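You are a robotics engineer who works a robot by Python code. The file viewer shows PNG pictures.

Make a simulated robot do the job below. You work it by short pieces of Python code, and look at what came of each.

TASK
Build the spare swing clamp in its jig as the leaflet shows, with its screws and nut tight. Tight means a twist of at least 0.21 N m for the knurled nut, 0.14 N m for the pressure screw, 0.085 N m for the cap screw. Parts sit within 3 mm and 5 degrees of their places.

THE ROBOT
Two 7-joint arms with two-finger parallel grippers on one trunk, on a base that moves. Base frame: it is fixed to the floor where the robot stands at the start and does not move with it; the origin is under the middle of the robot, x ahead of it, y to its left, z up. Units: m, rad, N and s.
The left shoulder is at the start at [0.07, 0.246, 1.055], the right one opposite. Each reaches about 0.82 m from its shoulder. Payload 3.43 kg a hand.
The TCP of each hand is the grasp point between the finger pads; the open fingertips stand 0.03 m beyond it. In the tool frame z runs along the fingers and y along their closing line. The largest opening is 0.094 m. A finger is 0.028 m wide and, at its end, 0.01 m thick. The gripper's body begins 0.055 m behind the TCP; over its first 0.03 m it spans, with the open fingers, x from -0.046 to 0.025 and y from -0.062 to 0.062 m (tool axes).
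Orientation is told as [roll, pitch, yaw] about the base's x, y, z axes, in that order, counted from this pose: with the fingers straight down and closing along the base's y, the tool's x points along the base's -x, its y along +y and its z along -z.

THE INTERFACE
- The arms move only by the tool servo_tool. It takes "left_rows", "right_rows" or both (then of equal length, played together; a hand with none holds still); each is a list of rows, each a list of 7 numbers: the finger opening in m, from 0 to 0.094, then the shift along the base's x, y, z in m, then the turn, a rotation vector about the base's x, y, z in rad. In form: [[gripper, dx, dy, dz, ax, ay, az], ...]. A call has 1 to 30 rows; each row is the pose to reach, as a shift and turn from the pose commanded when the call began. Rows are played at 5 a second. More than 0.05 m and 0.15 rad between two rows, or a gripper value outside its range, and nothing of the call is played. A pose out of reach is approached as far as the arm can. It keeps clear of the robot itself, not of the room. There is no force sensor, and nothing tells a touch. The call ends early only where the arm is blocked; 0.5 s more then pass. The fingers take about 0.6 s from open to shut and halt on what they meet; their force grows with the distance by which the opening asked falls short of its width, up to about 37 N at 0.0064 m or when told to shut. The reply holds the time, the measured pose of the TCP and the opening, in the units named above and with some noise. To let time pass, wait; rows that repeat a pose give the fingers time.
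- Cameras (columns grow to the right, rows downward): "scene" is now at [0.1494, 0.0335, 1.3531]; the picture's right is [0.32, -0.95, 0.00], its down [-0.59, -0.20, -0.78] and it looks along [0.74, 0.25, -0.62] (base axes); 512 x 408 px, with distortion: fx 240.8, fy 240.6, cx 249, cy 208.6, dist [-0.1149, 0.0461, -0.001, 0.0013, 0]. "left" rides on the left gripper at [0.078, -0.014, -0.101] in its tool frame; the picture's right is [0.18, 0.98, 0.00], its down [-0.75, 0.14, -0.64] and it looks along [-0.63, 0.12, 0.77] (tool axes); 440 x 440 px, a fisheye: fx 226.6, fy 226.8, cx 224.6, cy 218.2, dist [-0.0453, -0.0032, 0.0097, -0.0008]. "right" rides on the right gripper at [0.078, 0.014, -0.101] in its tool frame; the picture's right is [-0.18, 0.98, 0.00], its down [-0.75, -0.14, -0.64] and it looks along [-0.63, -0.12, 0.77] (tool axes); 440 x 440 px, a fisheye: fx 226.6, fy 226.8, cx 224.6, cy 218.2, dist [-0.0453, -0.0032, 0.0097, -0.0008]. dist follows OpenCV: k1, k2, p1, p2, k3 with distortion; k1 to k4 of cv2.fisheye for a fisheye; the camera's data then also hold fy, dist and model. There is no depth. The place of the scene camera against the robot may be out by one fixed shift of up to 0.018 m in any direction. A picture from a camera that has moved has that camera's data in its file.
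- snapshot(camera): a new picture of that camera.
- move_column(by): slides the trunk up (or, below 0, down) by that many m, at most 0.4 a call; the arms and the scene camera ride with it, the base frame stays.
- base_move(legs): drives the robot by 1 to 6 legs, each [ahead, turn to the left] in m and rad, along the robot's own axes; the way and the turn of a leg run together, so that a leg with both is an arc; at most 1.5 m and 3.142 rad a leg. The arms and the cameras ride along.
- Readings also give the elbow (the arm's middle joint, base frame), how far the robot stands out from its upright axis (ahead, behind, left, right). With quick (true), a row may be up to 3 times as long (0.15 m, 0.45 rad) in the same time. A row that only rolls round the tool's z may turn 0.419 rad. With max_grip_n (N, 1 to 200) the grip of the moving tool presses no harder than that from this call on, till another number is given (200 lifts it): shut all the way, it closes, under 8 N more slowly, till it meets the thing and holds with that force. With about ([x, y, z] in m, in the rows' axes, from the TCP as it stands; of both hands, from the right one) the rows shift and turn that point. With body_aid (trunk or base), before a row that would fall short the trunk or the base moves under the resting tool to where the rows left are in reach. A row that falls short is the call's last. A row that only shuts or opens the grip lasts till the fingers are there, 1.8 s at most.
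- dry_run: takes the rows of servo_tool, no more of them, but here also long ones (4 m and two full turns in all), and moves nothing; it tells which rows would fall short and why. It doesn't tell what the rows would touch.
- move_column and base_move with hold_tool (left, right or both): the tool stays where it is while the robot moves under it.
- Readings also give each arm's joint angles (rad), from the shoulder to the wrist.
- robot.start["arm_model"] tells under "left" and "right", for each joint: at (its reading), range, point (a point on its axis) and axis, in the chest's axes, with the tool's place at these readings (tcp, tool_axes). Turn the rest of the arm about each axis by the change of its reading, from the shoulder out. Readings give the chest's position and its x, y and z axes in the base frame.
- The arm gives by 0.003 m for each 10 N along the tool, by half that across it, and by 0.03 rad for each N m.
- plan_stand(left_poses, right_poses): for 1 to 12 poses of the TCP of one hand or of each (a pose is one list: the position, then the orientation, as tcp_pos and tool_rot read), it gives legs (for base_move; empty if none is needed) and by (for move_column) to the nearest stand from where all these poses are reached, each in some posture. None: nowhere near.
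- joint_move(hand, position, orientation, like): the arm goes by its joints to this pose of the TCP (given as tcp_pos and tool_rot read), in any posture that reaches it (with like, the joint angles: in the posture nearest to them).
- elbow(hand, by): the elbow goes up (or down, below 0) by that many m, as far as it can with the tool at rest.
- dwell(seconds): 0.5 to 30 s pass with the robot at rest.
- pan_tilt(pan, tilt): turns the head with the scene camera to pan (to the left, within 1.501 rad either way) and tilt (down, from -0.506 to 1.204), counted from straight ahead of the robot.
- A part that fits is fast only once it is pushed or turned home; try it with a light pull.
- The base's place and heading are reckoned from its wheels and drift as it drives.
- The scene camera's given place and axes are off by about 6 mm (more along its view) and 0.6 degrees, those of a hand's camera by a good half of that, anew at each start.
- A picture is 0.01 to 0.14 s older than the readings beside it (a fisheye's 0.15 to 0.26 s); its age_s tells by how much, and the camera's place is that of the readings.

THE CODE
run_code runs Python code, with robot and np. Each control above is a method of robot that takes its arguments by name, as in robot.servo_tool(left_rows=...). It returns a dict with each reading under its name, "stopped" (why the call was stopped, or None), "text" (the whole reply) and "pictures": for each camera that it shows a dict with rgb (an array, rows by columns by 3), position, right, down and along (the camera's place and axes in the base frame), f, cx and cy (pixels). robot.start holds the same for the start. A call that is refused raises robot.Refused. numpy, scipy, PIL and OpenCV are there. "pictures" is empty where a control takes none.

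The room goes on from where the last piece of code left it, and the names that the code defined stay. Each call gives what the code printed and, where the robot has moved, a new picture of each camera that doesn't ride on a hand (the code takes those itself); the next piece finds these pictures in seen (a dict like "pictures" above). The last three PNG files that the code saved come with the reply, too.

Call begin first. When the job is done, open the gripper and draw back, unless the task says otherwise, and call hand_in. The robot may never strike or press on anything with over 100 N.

Request:
begin()

```text
The code runs in /workdir/runs/start0.
time: 0.0
left_tcp_pos: [0.4595, 0.3131, 1.1737]
left_tool_rot: [0.0, -0.001, -0.001]
left_opening: 0.094
left_joint angles: [2.96, -0.229, -0.431, 1.482, 0.909, -1.932, 0.23]
left_elbow: [0.1491, 0.1918, 1.3312]
right_tcp_pos: [0.3475, -0.087, 1.2324]
right_tool_rot: [-0.001, 0.001, 0.0]
right_opening: 0.0939
right_joint angles: [2.723, 0.48, 1.281, 1.555, 1.669, 2.396, -2.967]
right_elbow: [0.1863, -0.356, 1.2948]
trunk travel left (down, up): [-0.635, 0.205]
robot x, y, heading: [-0.0006, -0.0011, 0.002]
stands out: [0.508, 0.272, 0.376, 0.429]
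chest position: [0.0003, 0.0015, 1.0543]
chest axes: [[1.0, 0.0, -0.0001], [0.0, 1.0, 0.0], [0.0001, 0.0, 1.0]]
head pan, tilt: [0.325, 0.67]
at 0 s; pictures: scene
```

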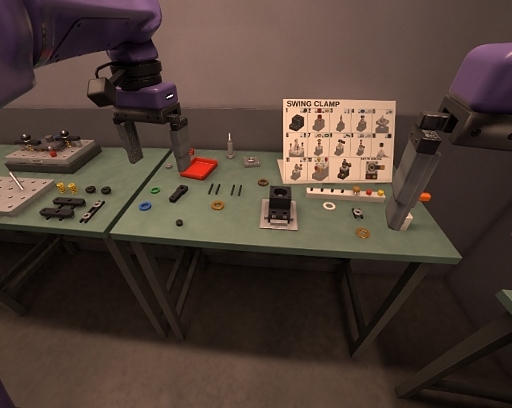

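```python
import json, os
print(os.getcwd())
for k,v in robot.start.items():
    if k=='pictures':
        for c,p in v.items(): print(c,{kk:(vv if kk!='rgb' else vv.shape) for kk,vv in p.items()})
    else: print(k,v)
from PIL import Image
for c in ['left','right']:
    r=robot.snapshot(camera=c)
    p=r['pictures'][c]
    print({kk:(vv if kk!='rgb' else vv.shape) for kk,vv in p.items()})
    Image.fromarray(p['rgb']).resize((880,880),Image.LANCZOS).save(c+'.png')
p=robot.start['pictures']['scene']
Image.fromarray(p['rgb']).resize((1536,1224),Image.LANCZOS).save('scene.png')
print([m for m in dir(robot) if not m.startswith('_')])
```

```text
/workdir/runs/start0
stopped None
text time: 0.0
left_tcp_pos: [0.4595, 0.3131, 1.1737]
left_tool_rot: [0.0, -0.001, -0.001]
left_opening: 0.094
left_joint angles: [2.96, -0.229, -0.431, 1.482, 0.909, -1.932, 0.23]
left_elbow: [0.1491, 0.1918, 1.3312]
right_tcp_pos: [0.3475, -0.087, 1.2324]
right_tool_rot: [-0.001, 0.001, 0.0]
right_opening: 0.0939
right_joint angles: [2.723, 0.48, 1.281, 1.555, 1.669, 2.396, -2.967]
right_elbow: [0.1863, -0.356, 1.2948]
trunk travel left (down, up): [-0.635, 0.205]
robot x, y, heading: [-0.0006, -0.0011, 0.002]
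stands out: [0.508, 0.272, 0.376, 0.429]
chest position: [0.0003, 0.0015, 1.0543]
chest axes: [[1.0, 0.0, -0.0001], [0.0, 1.0, 0.0], [0.0001, 0.0, 1.0]]
head pan, tilt: [0.325, 0.67]
time 0.0
left_tcp_pos [0.4595, 0.3131, 1.1737]
left_tool_rot [0.0, -0.001, -0.001]
left_opening 0.094
left_joint angles [2.96, -0.229, -0.431, 1.482, 0.909, -1.932, 0.23]
left_elbow [0.1491, 0.1918, 1.3312]
right_tcp_pos [0.3475, -0.087, 1.2324]
right_tool_rot [-0.001, 0.001, 0.0]
right_opening 0.0939
right_joint angles [2.723, 0.48, 1.281, 1.555, 1.669, 2.396, -2.967]
right_elbow [0.1863, -0.356, 1.2948]
trunk travel left (down, up) [-0.635, 0.205]
robot x, y, heading [-0.0006, -0.0011, 0.002]
stands out [0.508, 0.272, 0.376, 0.429]
chest position [0.0003, 0.0015, 1.0543]
chest axes [[1.0, 0.0, -0.0001], [0.0, 1.0, 0.0], [0.0001, 0.0, 1.0]]
head pan, tilt [0.325, 0.67]
scene {'position': array([0.1494, 0.0335, 1.3531]), 'right': array([ 0.3194, -0.9476,  0.    ]), 'down': array([-0.5885, -0.1983, -0.7838]), 'along': array([ 0.7428,  0.2503, -0.621 ]), 'f': 240.8, 'cx': 249.0, 'cy': 208.6, 'fy': 240.6, 'dist': array([-0.1149,  0.0461, -0.001 ,  0.0013,  0.    ]), 'model': 'radial', 'age_s': 0.036, 'rgb': (408, 512, 3)}
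right {'position': array([ 0.2705, -0.0732,  1.3333]), 'right': array([1.841e-01, 9.829e-01, 7.000e-04]), 'down': array([ 0.7527, -0.1415,  0.6429]), 'along': array([ 0.6321, -0.1178, -0.766 ]), 'f': 226.6, 'cx': 224.6, 'cy': 218.2, 'fy': 226.8, 'dist': array([-0.0453, -0.0032,  0.0097, -0.0008]), 'model': 'fisheye', 'age_s': 0.206, 'rgb': (440, 440, 3)}
left {'position': array([0.3815, 0.3   , 1.2722]), 'right': array([-0.1851,  0.9827,  0.    ]), 'down': array([0.7525, 0.1418, 0.6432]), 'along': array([ 0.6321,  0.1191, -0.7657]), 'f': 226.6, 'cx': 224.6, 'cy': 218.2, 'fy': 226.8, 'dist': array([-0.0453, -0.0032,  0.0097, -0.0008]), 'model': 'fisheye', 'age_s': 0.249, 'rgb': (440, 440, 3)}
arm_model {'left': {'at': [2.96008, -0.22916, -0.43127, 1.48126, 0.90879, -1.93225, 0.23108], 'range': [[-1.15192, 2.96706], [-0.40143, 2.56563], [-2.56563, 2.56563], [0.03491, 2.51327], [-2.86234, 2.86234], [-2.86234, 2.86234], [-3.00197, 3.00197]], 'point': [[0.0699, 0.1771, 0.0001], [0.0699, 0.2463, 0.0001], [0.0851, 0.2265, 0.0833], [0.1478, 0.1925, 0.2753], [0.2493, 0.226, 0.3055], [0.4592, 0.3136, 0.309], [0.4592, 0.3136, 0.254]], 'axis': [[0.0, -1.0, 0.0], [-0.9836, 0.0, 0.1804], [-0.1757, 0.2272, -0.9579], [-0.374, 0.8847, 0.2785], [-0.9227, -0.3852, -0.0156], [-0.1986, -0.843, 0.4999], [-0.0006, -0.0002, 1.0]], 'slides': [False, False, False, False, False, False, False], 'tcp': [0.4593, 0.3136, 0.119], 'tool_axes': [[-1.0, 0.0001, -0.0006], [0.0001, 1.0, 0.0002], [0.0006, 0.0002, -1.0]]}, 'right': {'at': [2.72289, 0.48049, 1.28037, 1.55439, 1.66836, 2.39721, -2.96776], 'range': [[-1.15192, 2.96706], [-0.40143, 2.56563], [-2.56563, 2.56563], [0.03491, 2.51327], [-2.86234, 2.86234], [-2.86234, 2.86234], [-3.00197, 3.00197]], 'point': [[0.0699, -0.1771, 0.0001], [0.0699, -0.2463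, 0.0001], [0.1012, -0.2864, 0.0704], [0.1874, -0.3549, 0.2432], [0.2457, -0.2789, 0.2993], [0.3475, -0.0875, 0.3679], [0.3476, -0.0875, 0.3129]], 'axis': [[0.0, -1.0, 0.0], [0.9136, 0.0, -0.4065], [0.3605, -0.4622, 0.8102], [-0.8215, 0.254, 0.5104], [0.4476, 0.8419, 0.3014], [-0.1498, 0.8528, -0.5003], [0.0004, -0.0001, -1.0]], 'slides': [False, False, False, False, False, False, False], 'tcp': [0.3476, -0.0875, 0.1779], 'tool_axes': [[-1.0, -0.0002, -0.0004], [-0.0002, 1.0, -0.0001], [0.0004, -0.0001, -1.0]]}}
{'position': array([0.3815, 0.3   , 1.2722]), 'right': array([-0.1851,  0.9827,  0.    ]), 'down': array([0.7525, 0.1418, 0.6432]), 'along': array([ 0.6321,  0.1191, -0.7657]), 'f': 226.6, 'cx': 224.6, 'cy': 218.2, 'fy': 226.8, 'dist': array([-0.0453, -0.0032,  0.0097, -0.0008]), 'model': 'fisheye', 'age_s': 0.249, 'rgb': (440, 440, 3)}
{'position': array([ 0.2705, -0.0732,  1.3333]), 'right': array([1.841e-01, 9.829e-01, 7.000e-04]), 'down': array([ 0.7527, -0.1415,  0.6429]), 'along': array([ 0.6321, -0.1178, -0.766 ]), 'f': 226.6, 'cx': 224.6, 'cy': 218.2, 'fy': 226.8, 'dist': array([-0.0453, -0.0032,  0.0097, -0.0008]), 'model': 'fisheye', 'age_s': 0.206, 'rgb': (440, 440, 3)}
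['Refused', 'start']
at 0 s; pictures: left.png, right.png, scene.png
```

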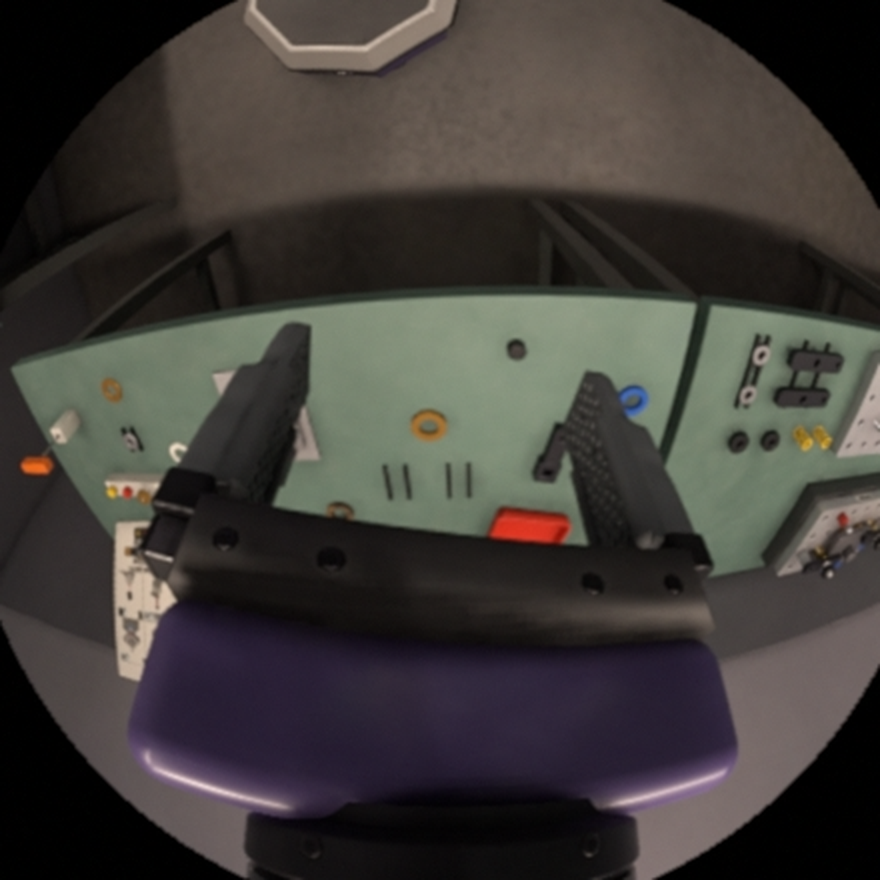

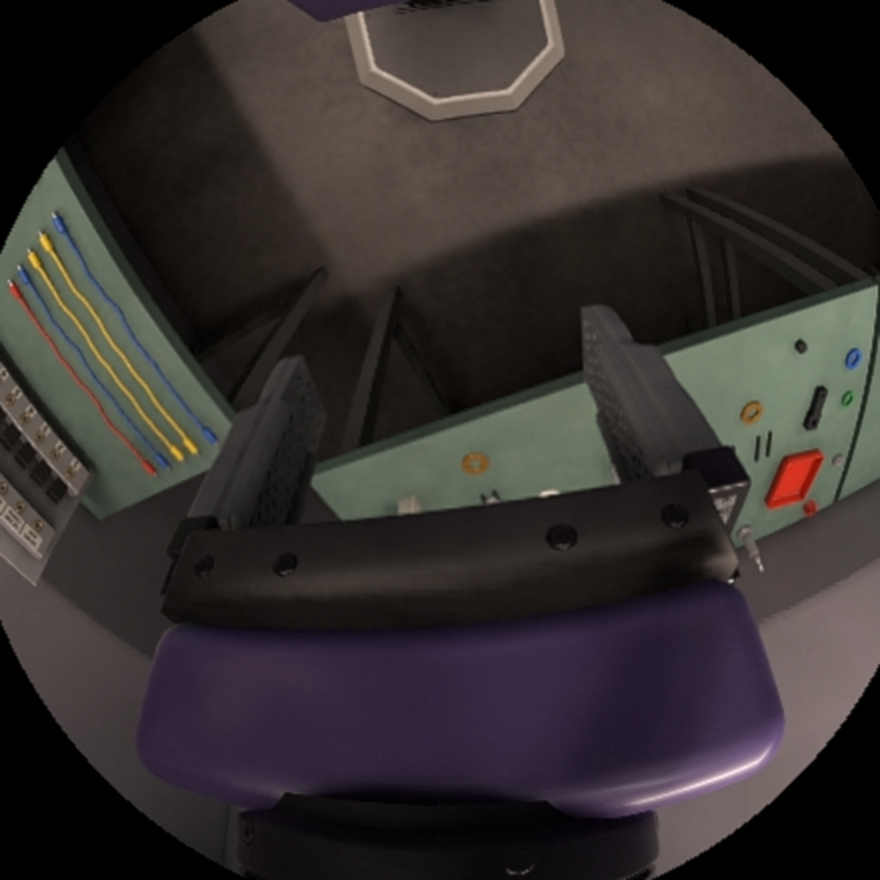

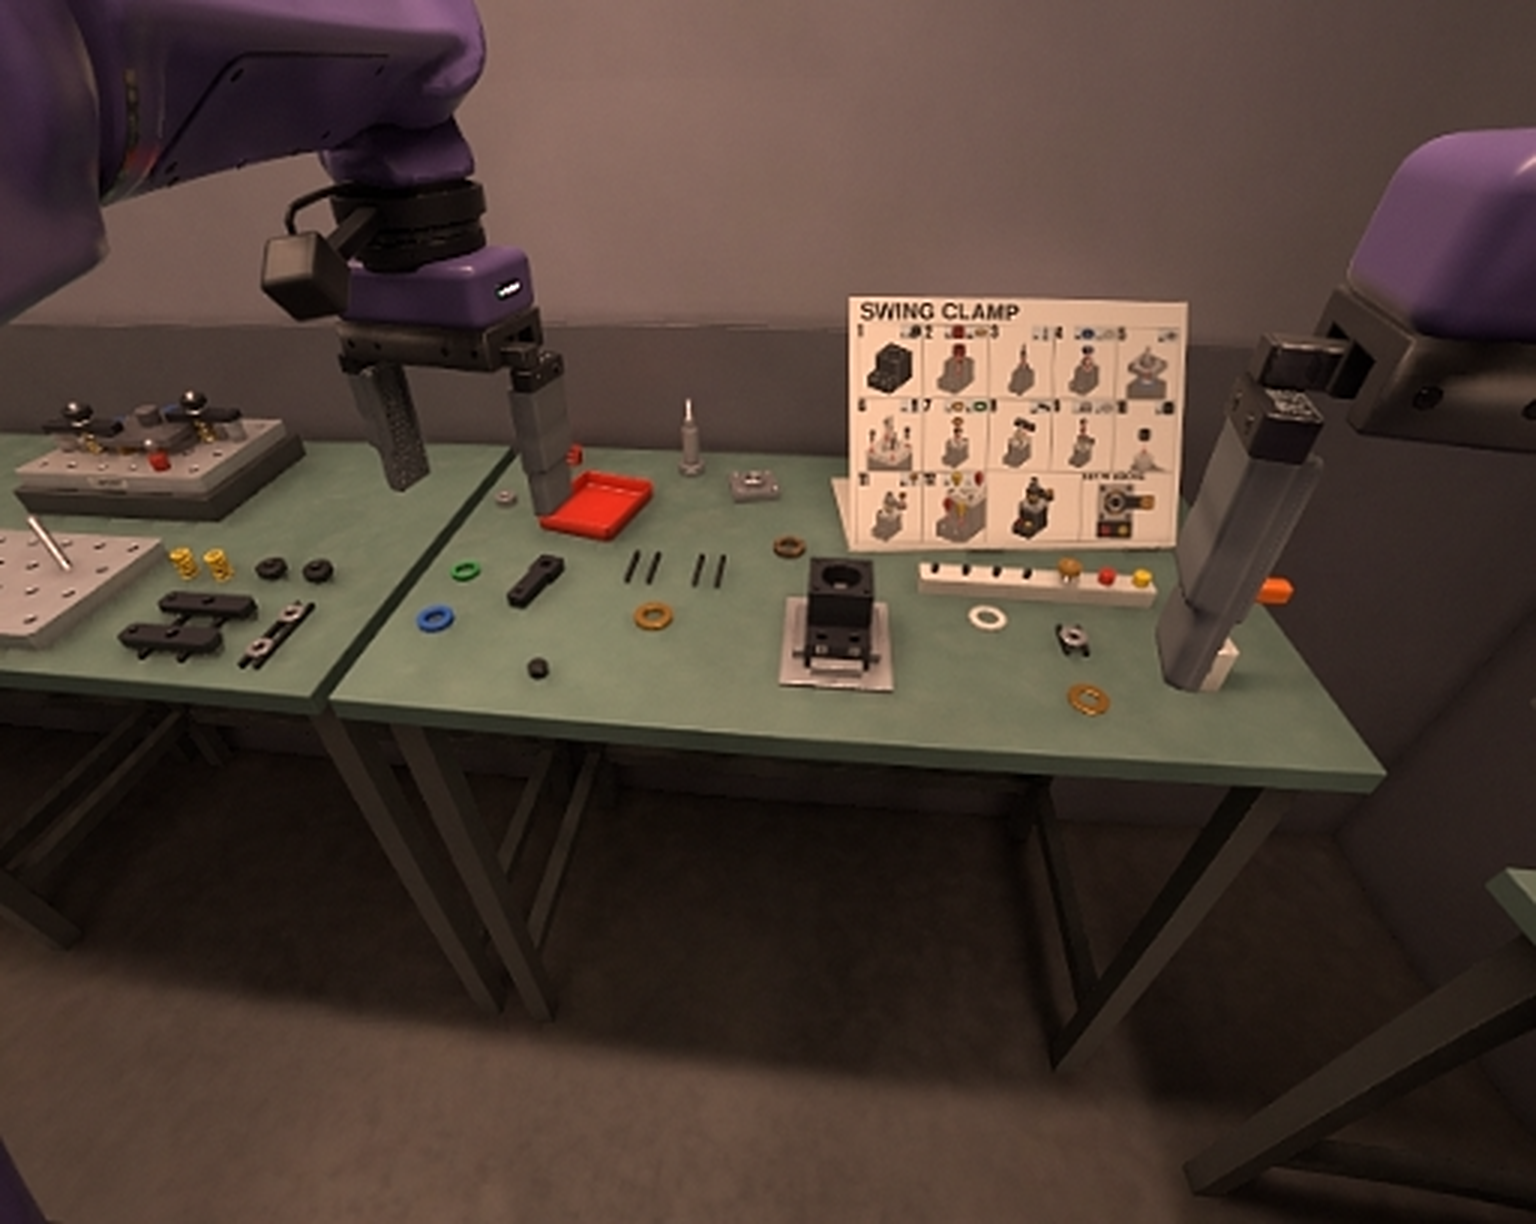

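```python
lib = r'''
import numpy as np, cv2, time, pickle
from PIL import Image, ImageDraw
from scipy.spatial.transform import Rotation as Rot
np.set_printoptions(precision=4, suppress=True, linewidth=160)
R0=np.diag([-1.,1.,-1.])
def rpy2R(rpy): return Rot.from_euler('xyz',rpy).as_matrix()@R0
def R2rpy(R): return Rot.from_matrix(R@R0.T).as_euler('xyz')
def camR(p):
    M=np.array([p['right'],p['down'],p['along']],float).T
    u,s,vt=np.linalg.svd(M); return u@vt
def Kof(p): return np.array([[p['f'],0,p['cx']],[0,p['fy'],p['cy']],[0,0,1.]])
def proj(p,X):
    X=np.atleast_2d(np.array(X,float)); Xc=(X-np.array(p['position']))@camR(p)
    d=np.array(p['dist'],float)
    if p['model']=='fisheye':
        r=np.hypot(Xc[:,0],Xc[:,1])+1e-12; th=np.arctan2(r,Xc[:,2])
        td=th*(1+d[0]*th**2+d[1]*th**4+d[2]*th**6+d[3]*th**8)
        u=np.c_[p['f']*td*Xc[:,0]/r+p['cx'],p['fy']*td*Xc[:,1]/r+p['cy']]
    else:
        x=Xc[:,0]/Xc[:,2];y=Xc[:,1]/Xc[:,2];r2=x*x+y*y
        k=1+d[0]*r2+d[1]*r2*r2+d[4]*r2**3
        xd=x*k+2*d[2]*x*y+d[3]*(r2+2*x*x); yd=y*k+d[2]*(r2+2*y*y)+2*d[3]*x*y
        u=np.c_[p['f']*xd+p['cx'],p['fy']*yd+p['cy']]
    return u
def ray(p,uv):
    uv=np.atleast_2d(np.array(uv,float)); d=np.array(p['dist'],float)
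    xd=(uv[:,0]-p['cx'])/p['f']; yd=(uv[:,1]-p['cy'])/p['fy']
    if p['model']=='fisheye':
        td=np.hypot(xd,yd)+1e-12; th=td.copy()
        for i in range(20): th=td/(1+d[0]*th**2+d[1]*th**4+d[2]*th**6+d[3]*th**8)
        v=np.c_[np.sin(th)*xd/td,np.sin(th)*yd/td,np.cos(th)]
    else:
        x=xd.copy();y=yd.copy()
        for i in range(30):
            r2=x*x+y*y;k=1+d[0]*r2+d[1]*r2*r2+d[4]*r2**3
            x,y=(xd-(2*d[2]*x*y+d[3]*(r2+2*x*x)))/k,(yd-(d[2]*(r2+2*y*y)+2*d[3]*x*y))/k
        v=np.c_[x,y,np.ones_like(x)]; v/=np.linalg.norm(v,axis=1)[:,None]
    return v@camR(p).T
def onz(p,uv,z):
    v=ray(p,uv); o=np.array(p['position']); X=o+v*((z-o[2])/v[:,2])[:,None]
    return X[0] if len(X)==1 else X
def tri(obs):
    A=np.zeros((3,3));b=np.zeros(3)
    for p,uv in obs:
        v=ray(p,uv)[0];M=np.eye(3)-np.outer(v,v);A+=M;b+=M@np.array(p['position'])
    X=np.linalg.solve(A,b)
    return X,[float(np.round(np.linalg.norm(proj(p,X)[0]-uv),2)) for p,uv in obs]
'''
open('lib.py','w').write(lib); exec(lib)
S0=robot.start['pictures']['scene'];L0=robot.start['pictures']['left'];Rr0=robot.start['pictures']['right']
def s(u,v,k): return ((u+.5)/k-.5,(v+.5)/k-.5)
print('brass',tri([(S0,s(653,616,3)),(L0,s(429,425,2)),(Rr0,s(751,412,2))]))
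print('blue',tri([(S0,s(435,618,3)),(L0,s(633,400,2)),(Rr0,s(853,358,2))]))
print('blackcap',tri([(S0,s(538,667,3)),(L0,s(516,349,2)),(Rr0,s(801,346,2))]))
print('brass2',tri([(S0,s(1088,699,3)),(L0,s(112,390,2)),(Rr0,s(475,463,2))]))
```

```text
brass (array([0.7083, 0.3348, 0.8613]), [2.71, 0.99, 2.67])
blue (array([0.6212, 0.56  , 0.8671]), [2.56, 0.85, 2.71])
blackcap (array([0.5872, 0.4057, 0.8685]), [2.63, 0.91, 2.8])
brass2 (array([ 0.7324, -0.1221,  0.8529]), [3.17, 0.96, 2.49])
at 0 s; pictures: none, as the robot has not moved
```

```python
pts={'FL':(332,697),'FR':(1385,771),'BL':(523,448),'leafL':(848,551),'leafR':(1176,548),'jigFL':(779,684),'jigFR':(893,689),'jigBR':(887,602),'rack l':(920,592),'rack r':(1156,605),'white':(987,617),'bronze':(789,548),'rod':(691,470),'cap':(754,490),'tray':(600,510),'green':(466,571),'arm':(537,583),'nut':(506,498),'clip':(1073,642),'holder':(1210,680),'otherT':(1487,884)}
for k,v in pts.items(): print(k,onz(S0,s(*v,3),0.855))
print(ray(S0,s(850,297,3)),ray(S0,s(1187,303,3)))
```

```text
FL [0.499  0.6008 0.855 ]
FR [ 0.7283 -0.3987  0.855 ]
BL [1.0784 0.7406 0.855 ]
leafL [0.9348 0.1627 0.855 ]
leafR [ 1.0896 -0.2557  0.855 ]
jigFL [0.6669 0.1749 0.855 ]
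jigFR [0.6961 0.0639 0.855 ]
jigBR [0.841  0.0957 0.855 ]
rack l [0.8737 0.0617 0.855 ]
rack r [ 0.9399 -0.2137  0.855 ]
white [ 0.8493 -0.0187  0.855 ]
bronze [0.9172 0.2365 0.855 ]
rod [1.0863 0.4421 0.855 ]
cap [1.0543 0.3292 0.855 ]
tray [0.9298 0.5167 0.855 ]
green [0.7388 0.6061 0.855 ]
arm [0.7444 0.505  0.855 ]
nut [0.9197 0.6672 0.855 ]
clip [ 0.8338 -0.1142  0.855 ]
holder [ 0.8144 -0.2561  0.855 ]
otherT [ 0.6177 -0.4339  0.855 ]
[[ 0.9557  0.1853 -0.2285]] [[ 0.9588 -0.2054 -0.1963]]
at 0 s; pictures: none, as the robot has not moved
```

```python
r=robot.base_move(legs=[[0,0.223],[0.25,0]])
print(r['text'])
r=robot.pan_tilt(pan=0,tilt=0.7)
p=robot.snapshot(camera='scene')['pictures']['scene']
Image.fromarray(p['rgb']).resize((1536,1224),Image.LANCZOS).save('scene.png')
S1=p
print({k:v for k,v in p.items() if k!='rgb'})
```

```text
time: 2.8
left_tcp_pos: [0.6224, 0.4613, 1.1731]
left_tool_rot: [0.0, -0.002, 0.218]
left_opening: 0.094
left_joint angles: [2.96, -0.229, -0.431, 1.48, 0.908, -1.932, 0.232]
left_elbow: [0.3443, 0.2769, 1.3302]
right_tcp_pos: [0.6004, 0.0443, 1.2325]
right_tool_rot: [-0.002, -0.001, 0.217]
right_opening: 0.0939
right_joint angles: [2.723, 0.48, 1.281, 1.555, 1.669, 2.398, -2.969]
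right_elbow: [0.5024, -0.25, 1.2977]
trunk travel left (down, up): [-0.635, 0.205]
robot x, y, heading: [0.2448, 0.0569, 0.217]
stands out: [0.506, 0.272, 0.376, 0.429]
chest position: [0.2421, 0.055, 1.0556]
chest axes: [[0.9763, 0.2166, 0.0018], [-0.2166, 0.9763, 0.0], [-0.0018, -0.0004, 1.0]]
head pan, tilt: [0.325, 0.67]
{'position': array([0.3931, 0.0888, 1.3501]), 'right': array([ 0.217 , -0.9762,  0.    ]), 'down': array([-0.6281, -0.1396, -0.7655]), 'along': array([ 0.7472,  0.1661, -0.6435]), 'f': 240.8, 'cx': 249.0, 'cy': 208.6, 'fy': 240.6, 'dist': array([-0.1149,  0.0461, -0.001 ,  0.0013,  0.    ]), 'model': 'radial', 'age_s': 0.044}
at 4 s; pictures: scene, scene.png
```

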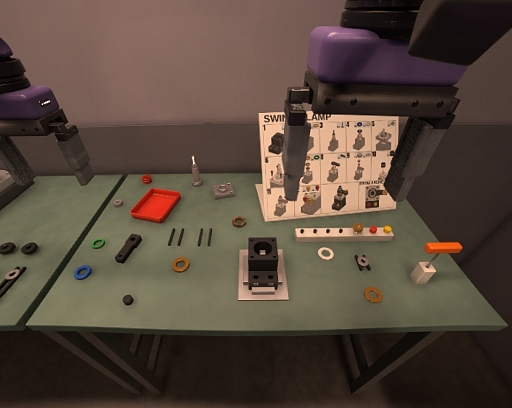

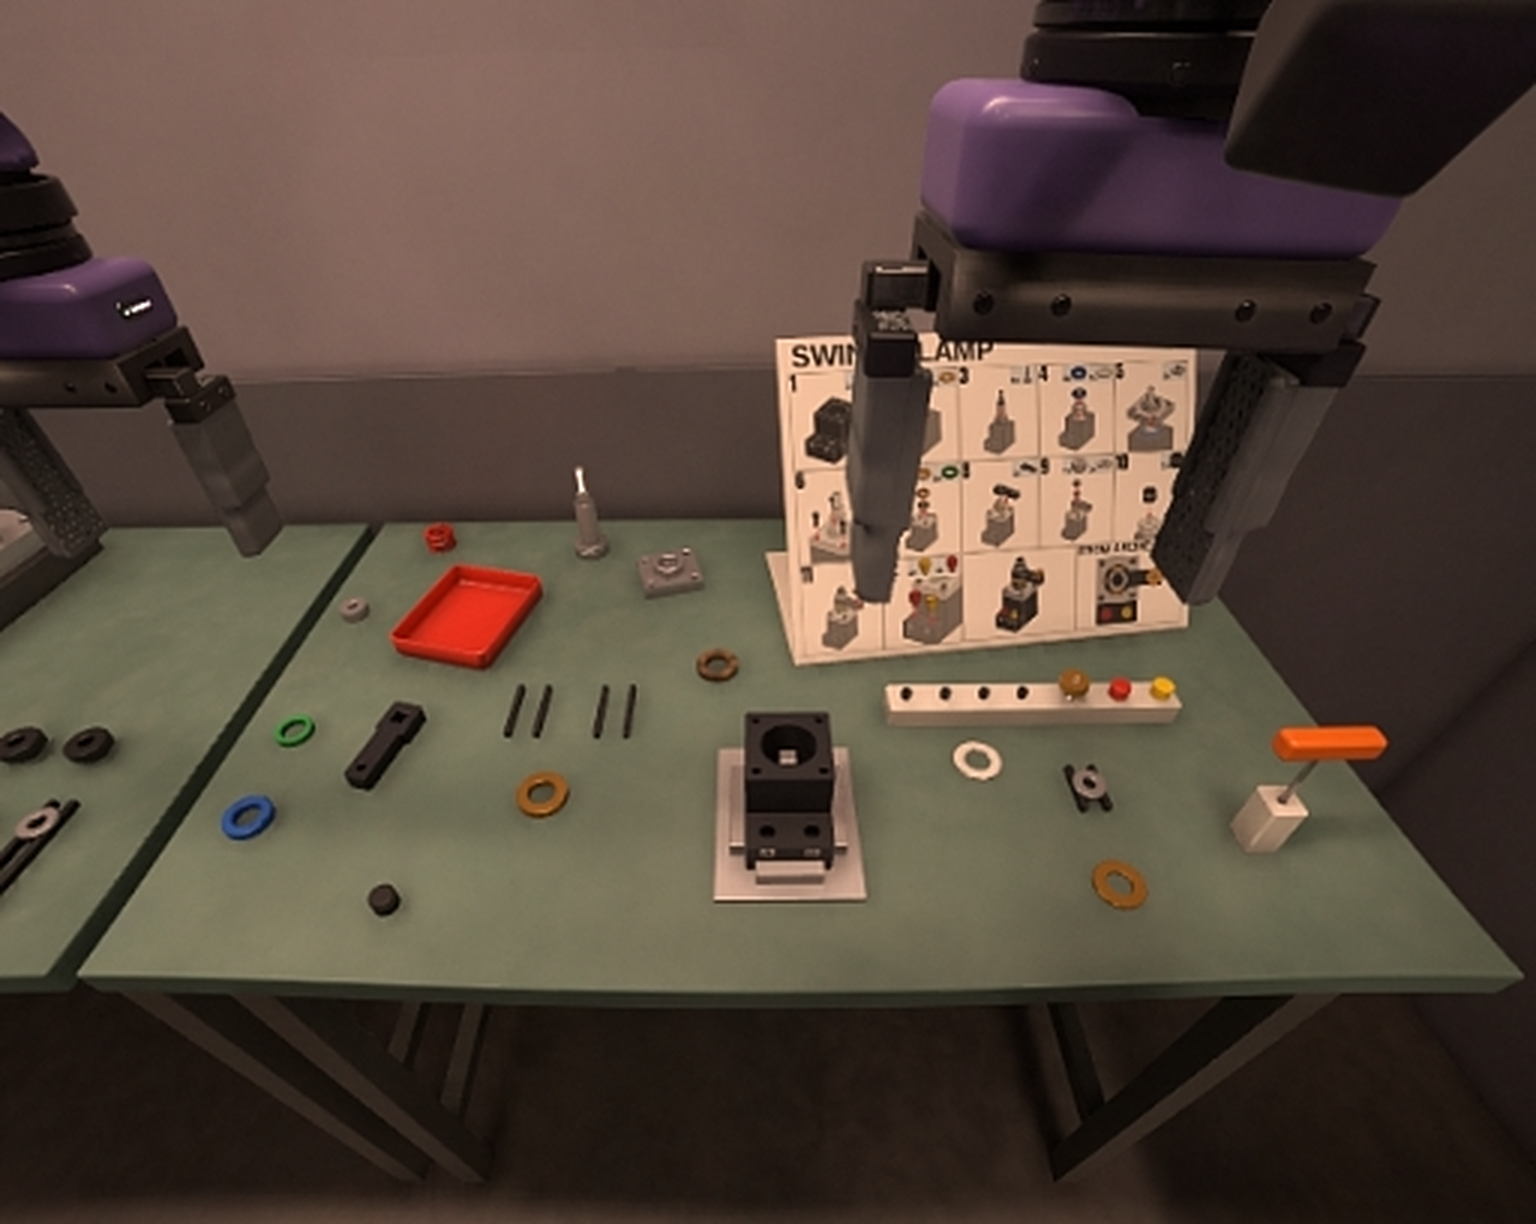

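```python
lib2 = r'''
H0=0.217
RW=Rot.from_euler('z',H0).as_matrix()   # W -> base
def toW(p):
    q=dict(p)
    for k in ['position','right','down','along']: q[k]=RW.T@np.array(p[k],float)
    return q
def Rz(a): return Rot.from_euler('z',a).as_matrix()
def Ry(a): return Rot.from_euler('y',a).as_matrix()
def Rx(a): return Rot.from_euler('x',a).as_matrix()
def ori(yaw=0,pitch=0,roll=0): return Rz(yaw)@Ry(pitch)@Rx(roll)@R0
ST={}
def upd(r):
    for k,v in r.items():
        if k not in('pictures','text'): ST[k]=v
    return r
def pose(h): return RW.T@np.array(ST[h+'_tcp_pos']), RW.T@rpy2R(ST[h+'_tool_rot'])
def joints(h): return np.array(ST[h+'_joint angles'])
def show(h):
    p,R=pose(h); print(h,p,'rpy',R2rpy(R),'open',ST[h+'_opening'],'q',joints(h),'t',ST['time'], 'stopped',ST.get('stopped'))
CMD={}; GR={'left':0.094,'right':0.094}
def sync(h): CMD[h]=pose(h)
def snap(c):
    r=upd(robot.snapshot(camera=c)); p=toW(r['pictures'][c])
    if c!='scene': p['tp'],p['tR']=pose(c); p['open']=ST[c+'_opening']
    p['cam']=c
    return p
def play(h,poses,grips=None,**kw):
    # poses: list of (p,R) in W
    r=None
    if grips is None: grips=[GR[h]]*len(poses)
    for i in range(0,len(poses),30):
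        p0,R0_=CMD[h]; rows=[]
        for (p,R),g in zip(poses[i:i+30],grips[i:i+30]):
            rows.append([float(g)]+list(map(float,RW@(p-p0)))+list(map(float,RW@Rot.from_matrix(R@R0_.T).as_rotvec())))
        r=upd(robot.servo_tool(**{h+'_rows':rows},**kw))
        CMD[h]=(np.array(p),np.array(R)); GR[h]=g
        extra=[l for l in r['text'].split('\n') if not any(l.startswith(k+':') for k in ST)]
        if r['stopped'] or extra:
            print('!!',r['stopped'],extra)
        if r['stopped']:
            sync(h); return r
    return r
def interp(a,b,v=0.03,w=0.12):
    (p0,Ra),(p1,Rb)=a,b
    rv=Rot.from_matrix(Rb@Ra.T).as_rotvec()
    n=int(max(1,np.ceil(np.linalg.norm(p1-p0)/v),np.ceil(np.linalg.norm(rv)/w)))
    return [(p0+(p1-p0)*t,Rot.from_rotvec(rv*t).as_matrix()@Ra) for t in np.arange(1,n+1)/n]
def go(h,p=None,R=None,g=None,v=0.03,w=0.12,d=None,**kw):
    p0,Ra=CMD[h]
    p=p0.copy() if p is None else np.array(p,float)
    if d is not None: p=p+np.array(d,float)
    R=Ra if R is None else R
    if g is not None: GR[h]=g
    return play(h,interp(CMD[h],(p,R),v,w),**kw)
def grip(h,g,n=2,**kw):
    GR[h]=g; return play(h,[CMD[h]]*n,**kw)
def save(img,name,k=1):
    im=Image.fromarray(np.clip(img,0,255).astype(np.uint8))
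    if k!=1: im=im.resize((int(im.width*k),int(im.height*k)),Image.LANCZOS)
    im.save(name)
def rect(p,O,ex,ey,w,h,res):
    # image of the plane O+ex*a+ey*b, a in 0..w (right), b in 0..h (down)
    a,b=np.meshgrid((np.arange(int(round(w/res)))+.5)*res,(np.arange(int(round(h/res)))+.5)*res)
    X=np.array(O)+a.reshape(-1,1)*np.array(ex)+b.reshape(-1,1)*np.array(ey)
    u=proj(p,X).astype(np.float32)
    return cv2.remap(p['rgb'].astype(np.float32),u[:,0].reshape(a.shape),u[:,1].reshape(a.shape),cv2.INTER_CUBIC)
# kinematics
AM=robot.start['arm_model']
def fk(h,q,jac=False):
    m=AM[h];R=np.eye(3);t=np.zeros(3);ax=[];pt=[]
    for i in range(7):
        a=np.array(m['axis'][i]);a=a/np.linalg.norm(a);o=np.array(m['point'][i])
        ax.append(R@a);pt.append(R@o+t)
        Ri=Rot.from_rotvec(a*(q[i]-m['at'][i])).as_matrix()
        t=t+R@(o-Ri@o);R=R@Ri
    p=R@np.array(m['tcp'])+t;Rt=R@np.array(m['tool_axes']).T
    if jac: return p,Rt,np.array([np.r_[np.cross(a,p-o),a] for a,o in zip(ax,pt)]).T,pt
    return p,Rt
def chest(): return RW.T@np.array(ST['chest position']),RW.T@np.array(ST['chest axes']).T
def ik(h,p,R,q0,ch=None,it=100):
    c,Rc=ch or chest(); p=Rc.T@(np.array(p)-c);R=Rc.T@R;q=np.array(q0,float);rg=np.array(AM[h]['range'])
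    for i in range(it):
        pp,RR,J,pt=fk(h,q,True);e=np.r_[p-pp,0.3*Rot.from_matrix(R@RR.T).as_rotvec()];J[3:]*=0.3
        if np.linalg.norm(e)<2e-4: return q,True
        dq=J.T@np.linalg.solve(J@J.T+1e-4*np.eye(6),e);n=np.abs(dq).max()
        if n>0.3:dq*=0.3/n
        q=np.clip(q+dq,rg[:,0]+.02,rg[:,1]-.02)
    return q,False
def dry(h,poses):
    p0,R0_=CMD[h]
    rows=[[GR[h]]+list(map(float,RW@(np.array(p)-p0)))+list(map(float,RW@Rot.from_matrix(R@R0_.T).as_rotvec())) for p,R in poses]
    r=robot.dry_run(**{h+'_rows':rows}); return r['text']
'''
open('lib2.py','w').write(lib2); exec(lib2)
S1=snap('scene');S0w=toW(S0)
sync('left');sync('right');show('left');show('right')
print(ST.keys())
LB=tri([(S0w,s(848,551,3)),(S1,s(797,664,3))]);print(LB)
RB=tri([(S0w,s(1176,548,3)),(S1,s(1187,627,3))]);print(RB)
LT=tri([(S0w,s(850,297,3)),(S1,s(776,338,3))]);print(LT)
for k,v in {'FL':(80,975),'FR':(1522,975),'BL':(383,523),'jigFL':(714,899),'jigFR':(866,897),'jigBL':(718,749),'rod':(591,552),'spring':(440,541),'lb':(797,664),'rb':(1187,627)}.items(): print(k,onz(S1,s(*v,3),0.855))
print('jigFL',tri([(S0w,s(779,684,3)),(S1,s(714,899,3))]))
print(chest())
```

```text
Traceback (most recent call last):
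  File "code5", line 97, in <module>
    sync('left');sync('right');show('left');show('right')
    ~~~~^^^^^^^^
KeyError: 'left_tcp_pos'
at 4 s; pictures: none, as the robot has not moved
```

```python
print(ST)
r=robot.snapshot(camera='right');print(r['text'],r.keys())
r=upd(robot.dwell(seconds=0.5));print(r['text'])
sync('left');sync('right');show('left');show('right')
LB=tri([(S0w,s(848,551,3)),(S1,s(797,664,3))]) if 0 else None
S0w=toW(S0)
LB=tri([(S0w,s(848,551,3)),(S1,s(797,664,3))]);print(LB)
RB=tri([(S0w,s(1176,548,3)),(S1,s(1187,627,3))]);print(RB)
LT=tri([(S0w,s(850,297,3)),(S1,s(776,338,3))]);print(LT)
for k,v in {'FL':(80,975),'FR':(1522,975),'BL':(383,523),'jigFL':(714,899),'jigFR':(866,897),'jigBL':(718,749),'rod':(591,552),'spring':(440,541),'lb':(797,664),'rb':(1187,627)}.items(): print(k,onz(S1,s(*v,3),0.855))
print('jigFL',tri([(S0w,s(779,684,3)),(S1,s(714,899,3))]))
print(chest())
```

```text
{'stopped': None, 'taken': ''}
taken dict_keys(['stopped', 'text', 'taken', 'pictures'])
time: 4.5
left_tcp_pos: [0.6249, 0.4613, 1.1726]
left_tool_rot: [0.0, -0.001, 0.218]
left_opening: 0.094
left_joint angles: [2.96, -0.229, -0.431, 1.48, 0.908, -1.932, 0.232]
left_elbow: [0.3443, 0.2769, 1.3302]
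right_tcp_pos: [0.6023, 0.045, 1.233]
right_tool_rot: [-0.002, 0.0, 0.217]
right_opening: 0.0939
right_joint angles: [2.723, 0.48, 1.279, 1.555, 1.669, 2.398, -2.969]
right_elbow: [0.5024, -0.25, 1.2977]
trunk travel left (down, up): [-0.635, 0.205]
robot x, y, heading: [0.2447, 0.0569, 0.217]
stands out: [0.509, 0.272, 0.376, 0.429]
chest position: [0.2427, 0.056, 1.0544]
chest axes: [[0.9763, 0.2166, -0.0001], [-0.2166, 0.9763, 0.0], [0.0001, 0.0, 1.0]]
head pan, tilt: [0.0, 0.698]
left [0.7096 0.3159 1.1726] rpy [ 0.    -0.001  0.001] open 0.094 q [ 2.96  -0.229 -0.431  1.48   0.908 -1.932  0.232] t 4.5 stopped None
right [ 0.5979 -0.0857  1.233 ] rpy [-0.002  0.    -0.   ] open 0.0939 q [ 2.723  0.48   1.279  1.555  1.669  2.398 -2.969] t 4.5 stopped None
(array([ 0.9038, -0.0417,  0.8829]), [0.48, 0.62])
(array([ 0.9592, -0.4553,  0.8832]), [0.3, 0.36])
(array([ 1.0342, -0.0214,  1.1462]), [0.14, 0.19])
FL [0.6056 0.4776 0.855 ]
FR [ 0.6099 -0.5421  0.855 ]
BL [1.2061 0.4908 0.855 ]
jigFL [0.6769 0.028  0.855 ]
jigFR [ 0.6782 -0.0854  0.855 ]
jigBL [0.8228 0.0295 0.855 ]
rod [1.134  0.1957 0.855 ]
spring [1.161  0.3959 0.855 ]
lb [ 0.9339 -0.0462  0.855 ]
rb [ 0.992  -0.4815  0.855 ]
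jigFL (array([0.664 , 0.0263, 0.8781]), [0.14, 0.19])
(array([0.2491, 0.0024, 1.0544]), array([[ 1.    , -0.0013,  0.0001],
       [ 0.0013,  1.    , -0.    ],
       [-0.0001,  0.    ,  1.    ]]))
at 4 s; pictures: scene
```

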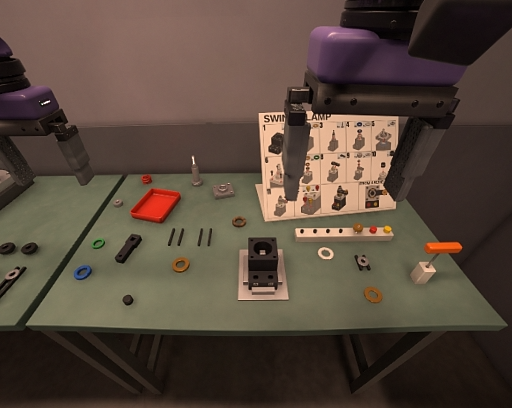

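```python
LBp,RBp,LTp=LB[0],RB[0],LT[0]
lex=(RBp-LBp);LW=np.linalg.norm(lex);lex/=LW
ley=LBp-LTp;ley-=lex*(ley@lex);LH=np.linalg.norm(ley);ley/=LH
ln=np.cross(ley,lex);print(LW,LH,ln)
LO=LBp-ley*LH
CAMT={'right':np.array([0.078,0.014,-0.101]),'left':np.array([0.078,-0.014,-0.101])}
def leafpose(a,b,dist,pitch=-1.2):
    R=ori(0.13,pitch); c=LO+lex*a+ley*b+ln*dist
    return c-R@CAMT['right'],R
P=leafpose(LW/2,LH/2,0.24);print(P)
print(dry('right',[P]))
print(ik('right',*P,joints('right')))
```

```text
0.4173271214688964 0.29450415664205176 [-0.8861 -0.1184  0.4481]
(array([ 0.9074, -0.2661,  1.1583]), array([[-0.3593, -0.1296,  0.9242],
       [-0.047 ,  0.9916,  0.1208],
       [-0.932 ,  0.    , -0.3624]]))
every row is in reach
(array([ 2.2645,  1.0189,  1.2031,  1.7377,  0.9335,  0.8993, -2.5354]), True)
at 4 s; pictures: scene
```

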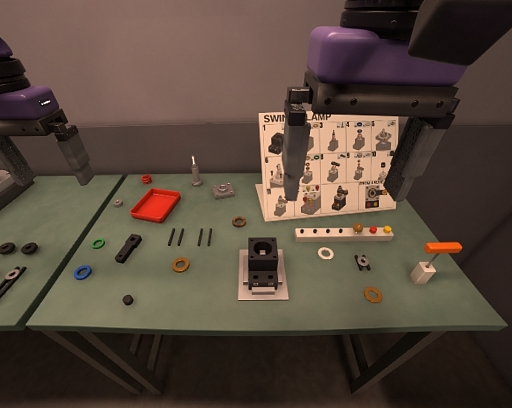

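```python
go('right',*P);show('right')
robot.dwell(seconds=0.5)
p=snap('right');save(p['rgb'],'a.png',2)
save(rect(p,LO-lex*.01-ley*.01,lex,ley,LW+.02,LH+.02,0.0003),'b.png')
LV=[p]
```

```text
right [ 0.9068 -0.2639  1.1586] rpy [ 0.001 -1.202  0.134] open 0.0939 q [ 2.272  1.019  1.196  1.745  0.934  0.894 -2.529] t 7.8 stopped None
at 8 s; pictures: scene, a.png, b.png
```

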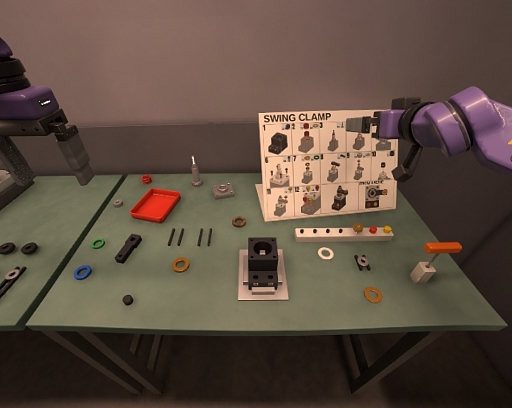

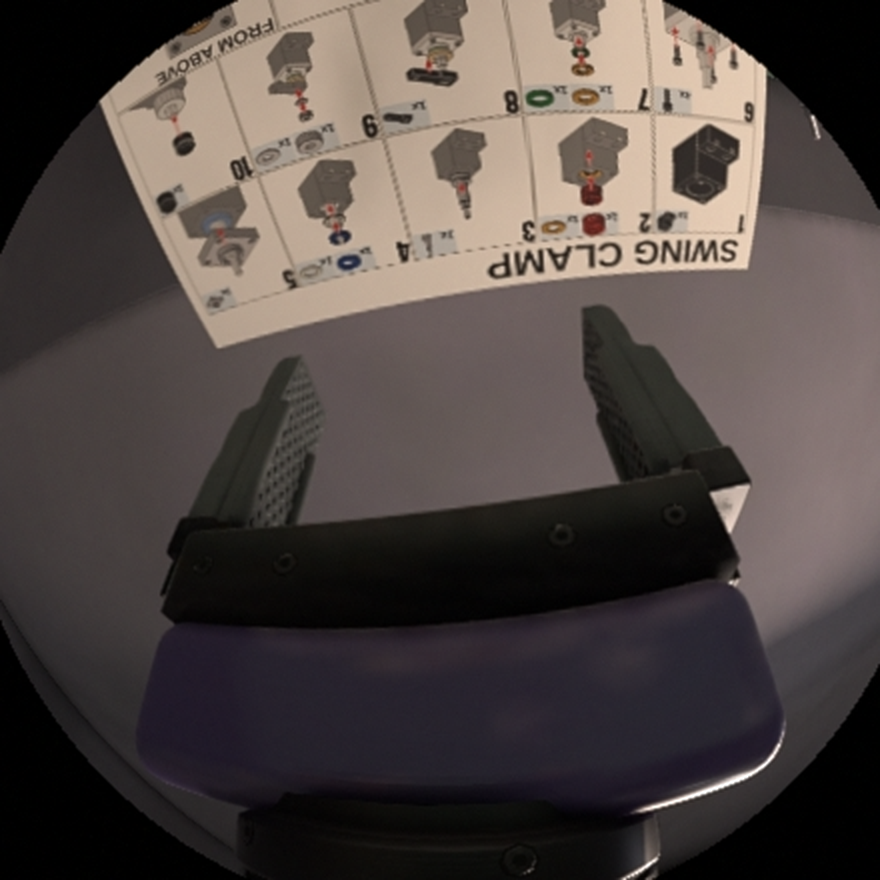

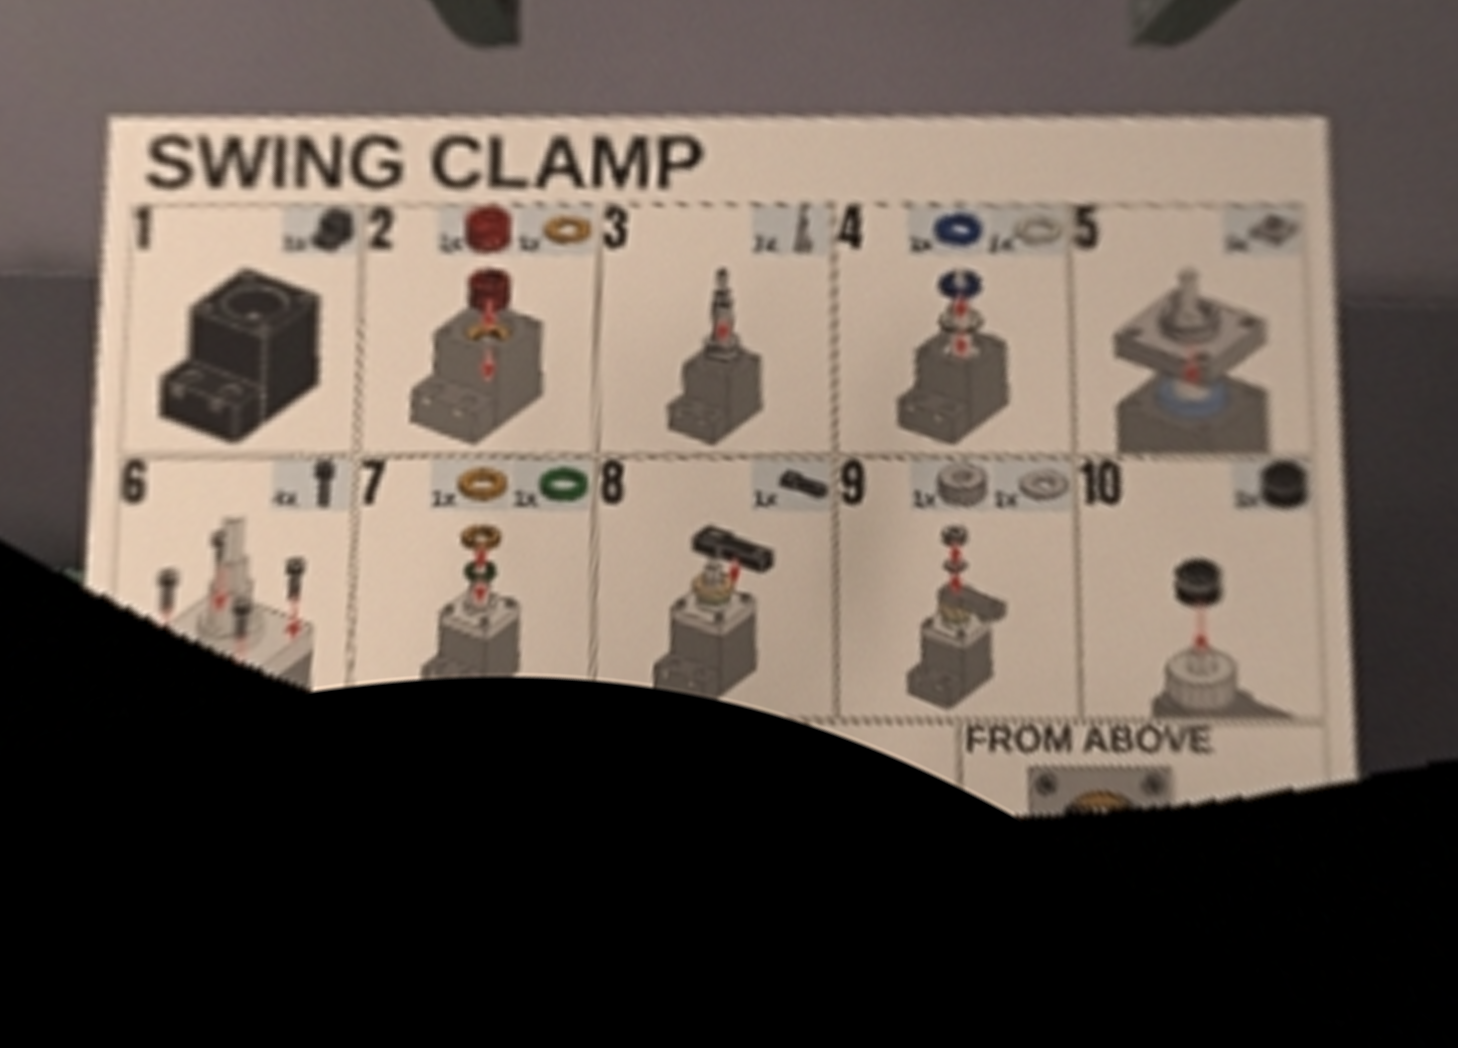

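```python
go('right',*leafpose(LW/2,LH/2,0.23,-0.72));show('right')
robot.dwell(seconds=0.5)
p=snap('right');save(p['rgb'],'a.png',2)
save(rect(p,LO-lex*.01-ley*.01,lex,ley,LW+.02,LH+.02,0.0003),'b.png')
LV.append(p)
```

```text
right [ 0.9199 -0.2627  1.0931] rpy [-0.003 -0.72   0.133] open 0.0939 q [ 2.218  0.812  1.161  1.445  1.316  1.244 -2.983] t 9.9 stopped None
at 10 s; pictures: scene, a.png, b.png
```

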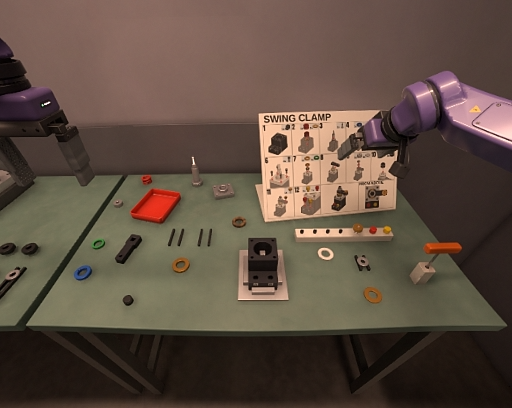

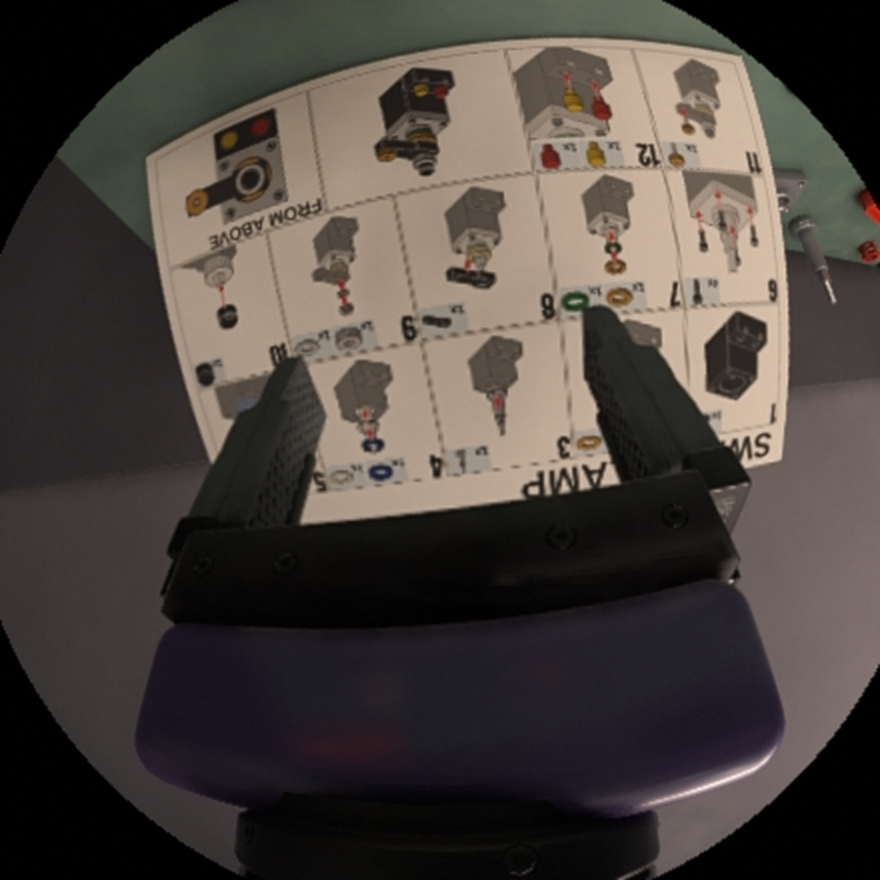

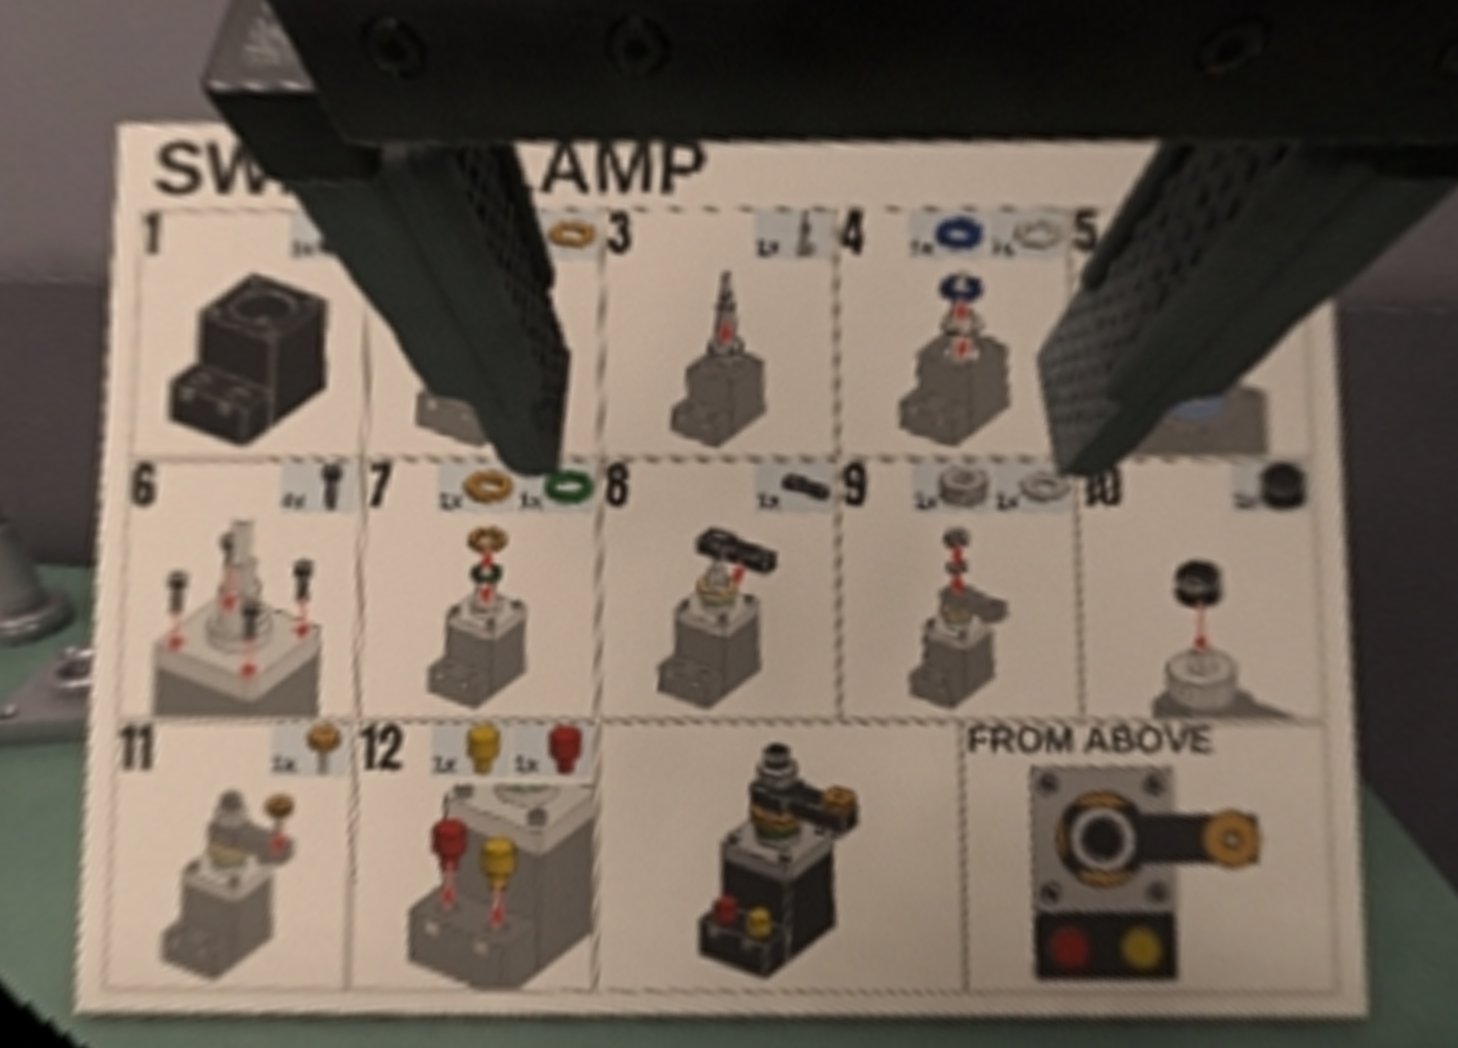

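```python
a=tri([(LV[1],s(742,56,2)),(S1,s(797,664,3))]);print(a)
b=tri([(LV[1],s(147,157,2)),(S1,s(1187,627,3))]);print(b)
c=tri([(LV[1],s(782,460,2)),(LV[0],s(748,269,2)),(S1,s(776,338,3))]);print(c)
d=tri([(LV[0],s(218,348,2)),(S0w,s(1187,303,3))]);print(d)
for x in (a,b,c,d): print((x[0]-LO)@ln)
```

```text
(array([ 0.9106, -0.0446,  0.8753]), [0.84, 0.41])
(array([ 0.9524, -0.4409,  0.8884]), [4.97, 2.46])
(array([ 1.0614, -0.019 ,  1.1279]), [3.5, 2.58, 3.63])
(array([ 1.1953, -0.4715,  1.1245]), [1.49, 0.82])
-0.00905421522653836
0.006657441238423327
-0.03254993000740617
-0.09916963589789476
at 10 s; pictures: none, as the robot has not moved
```

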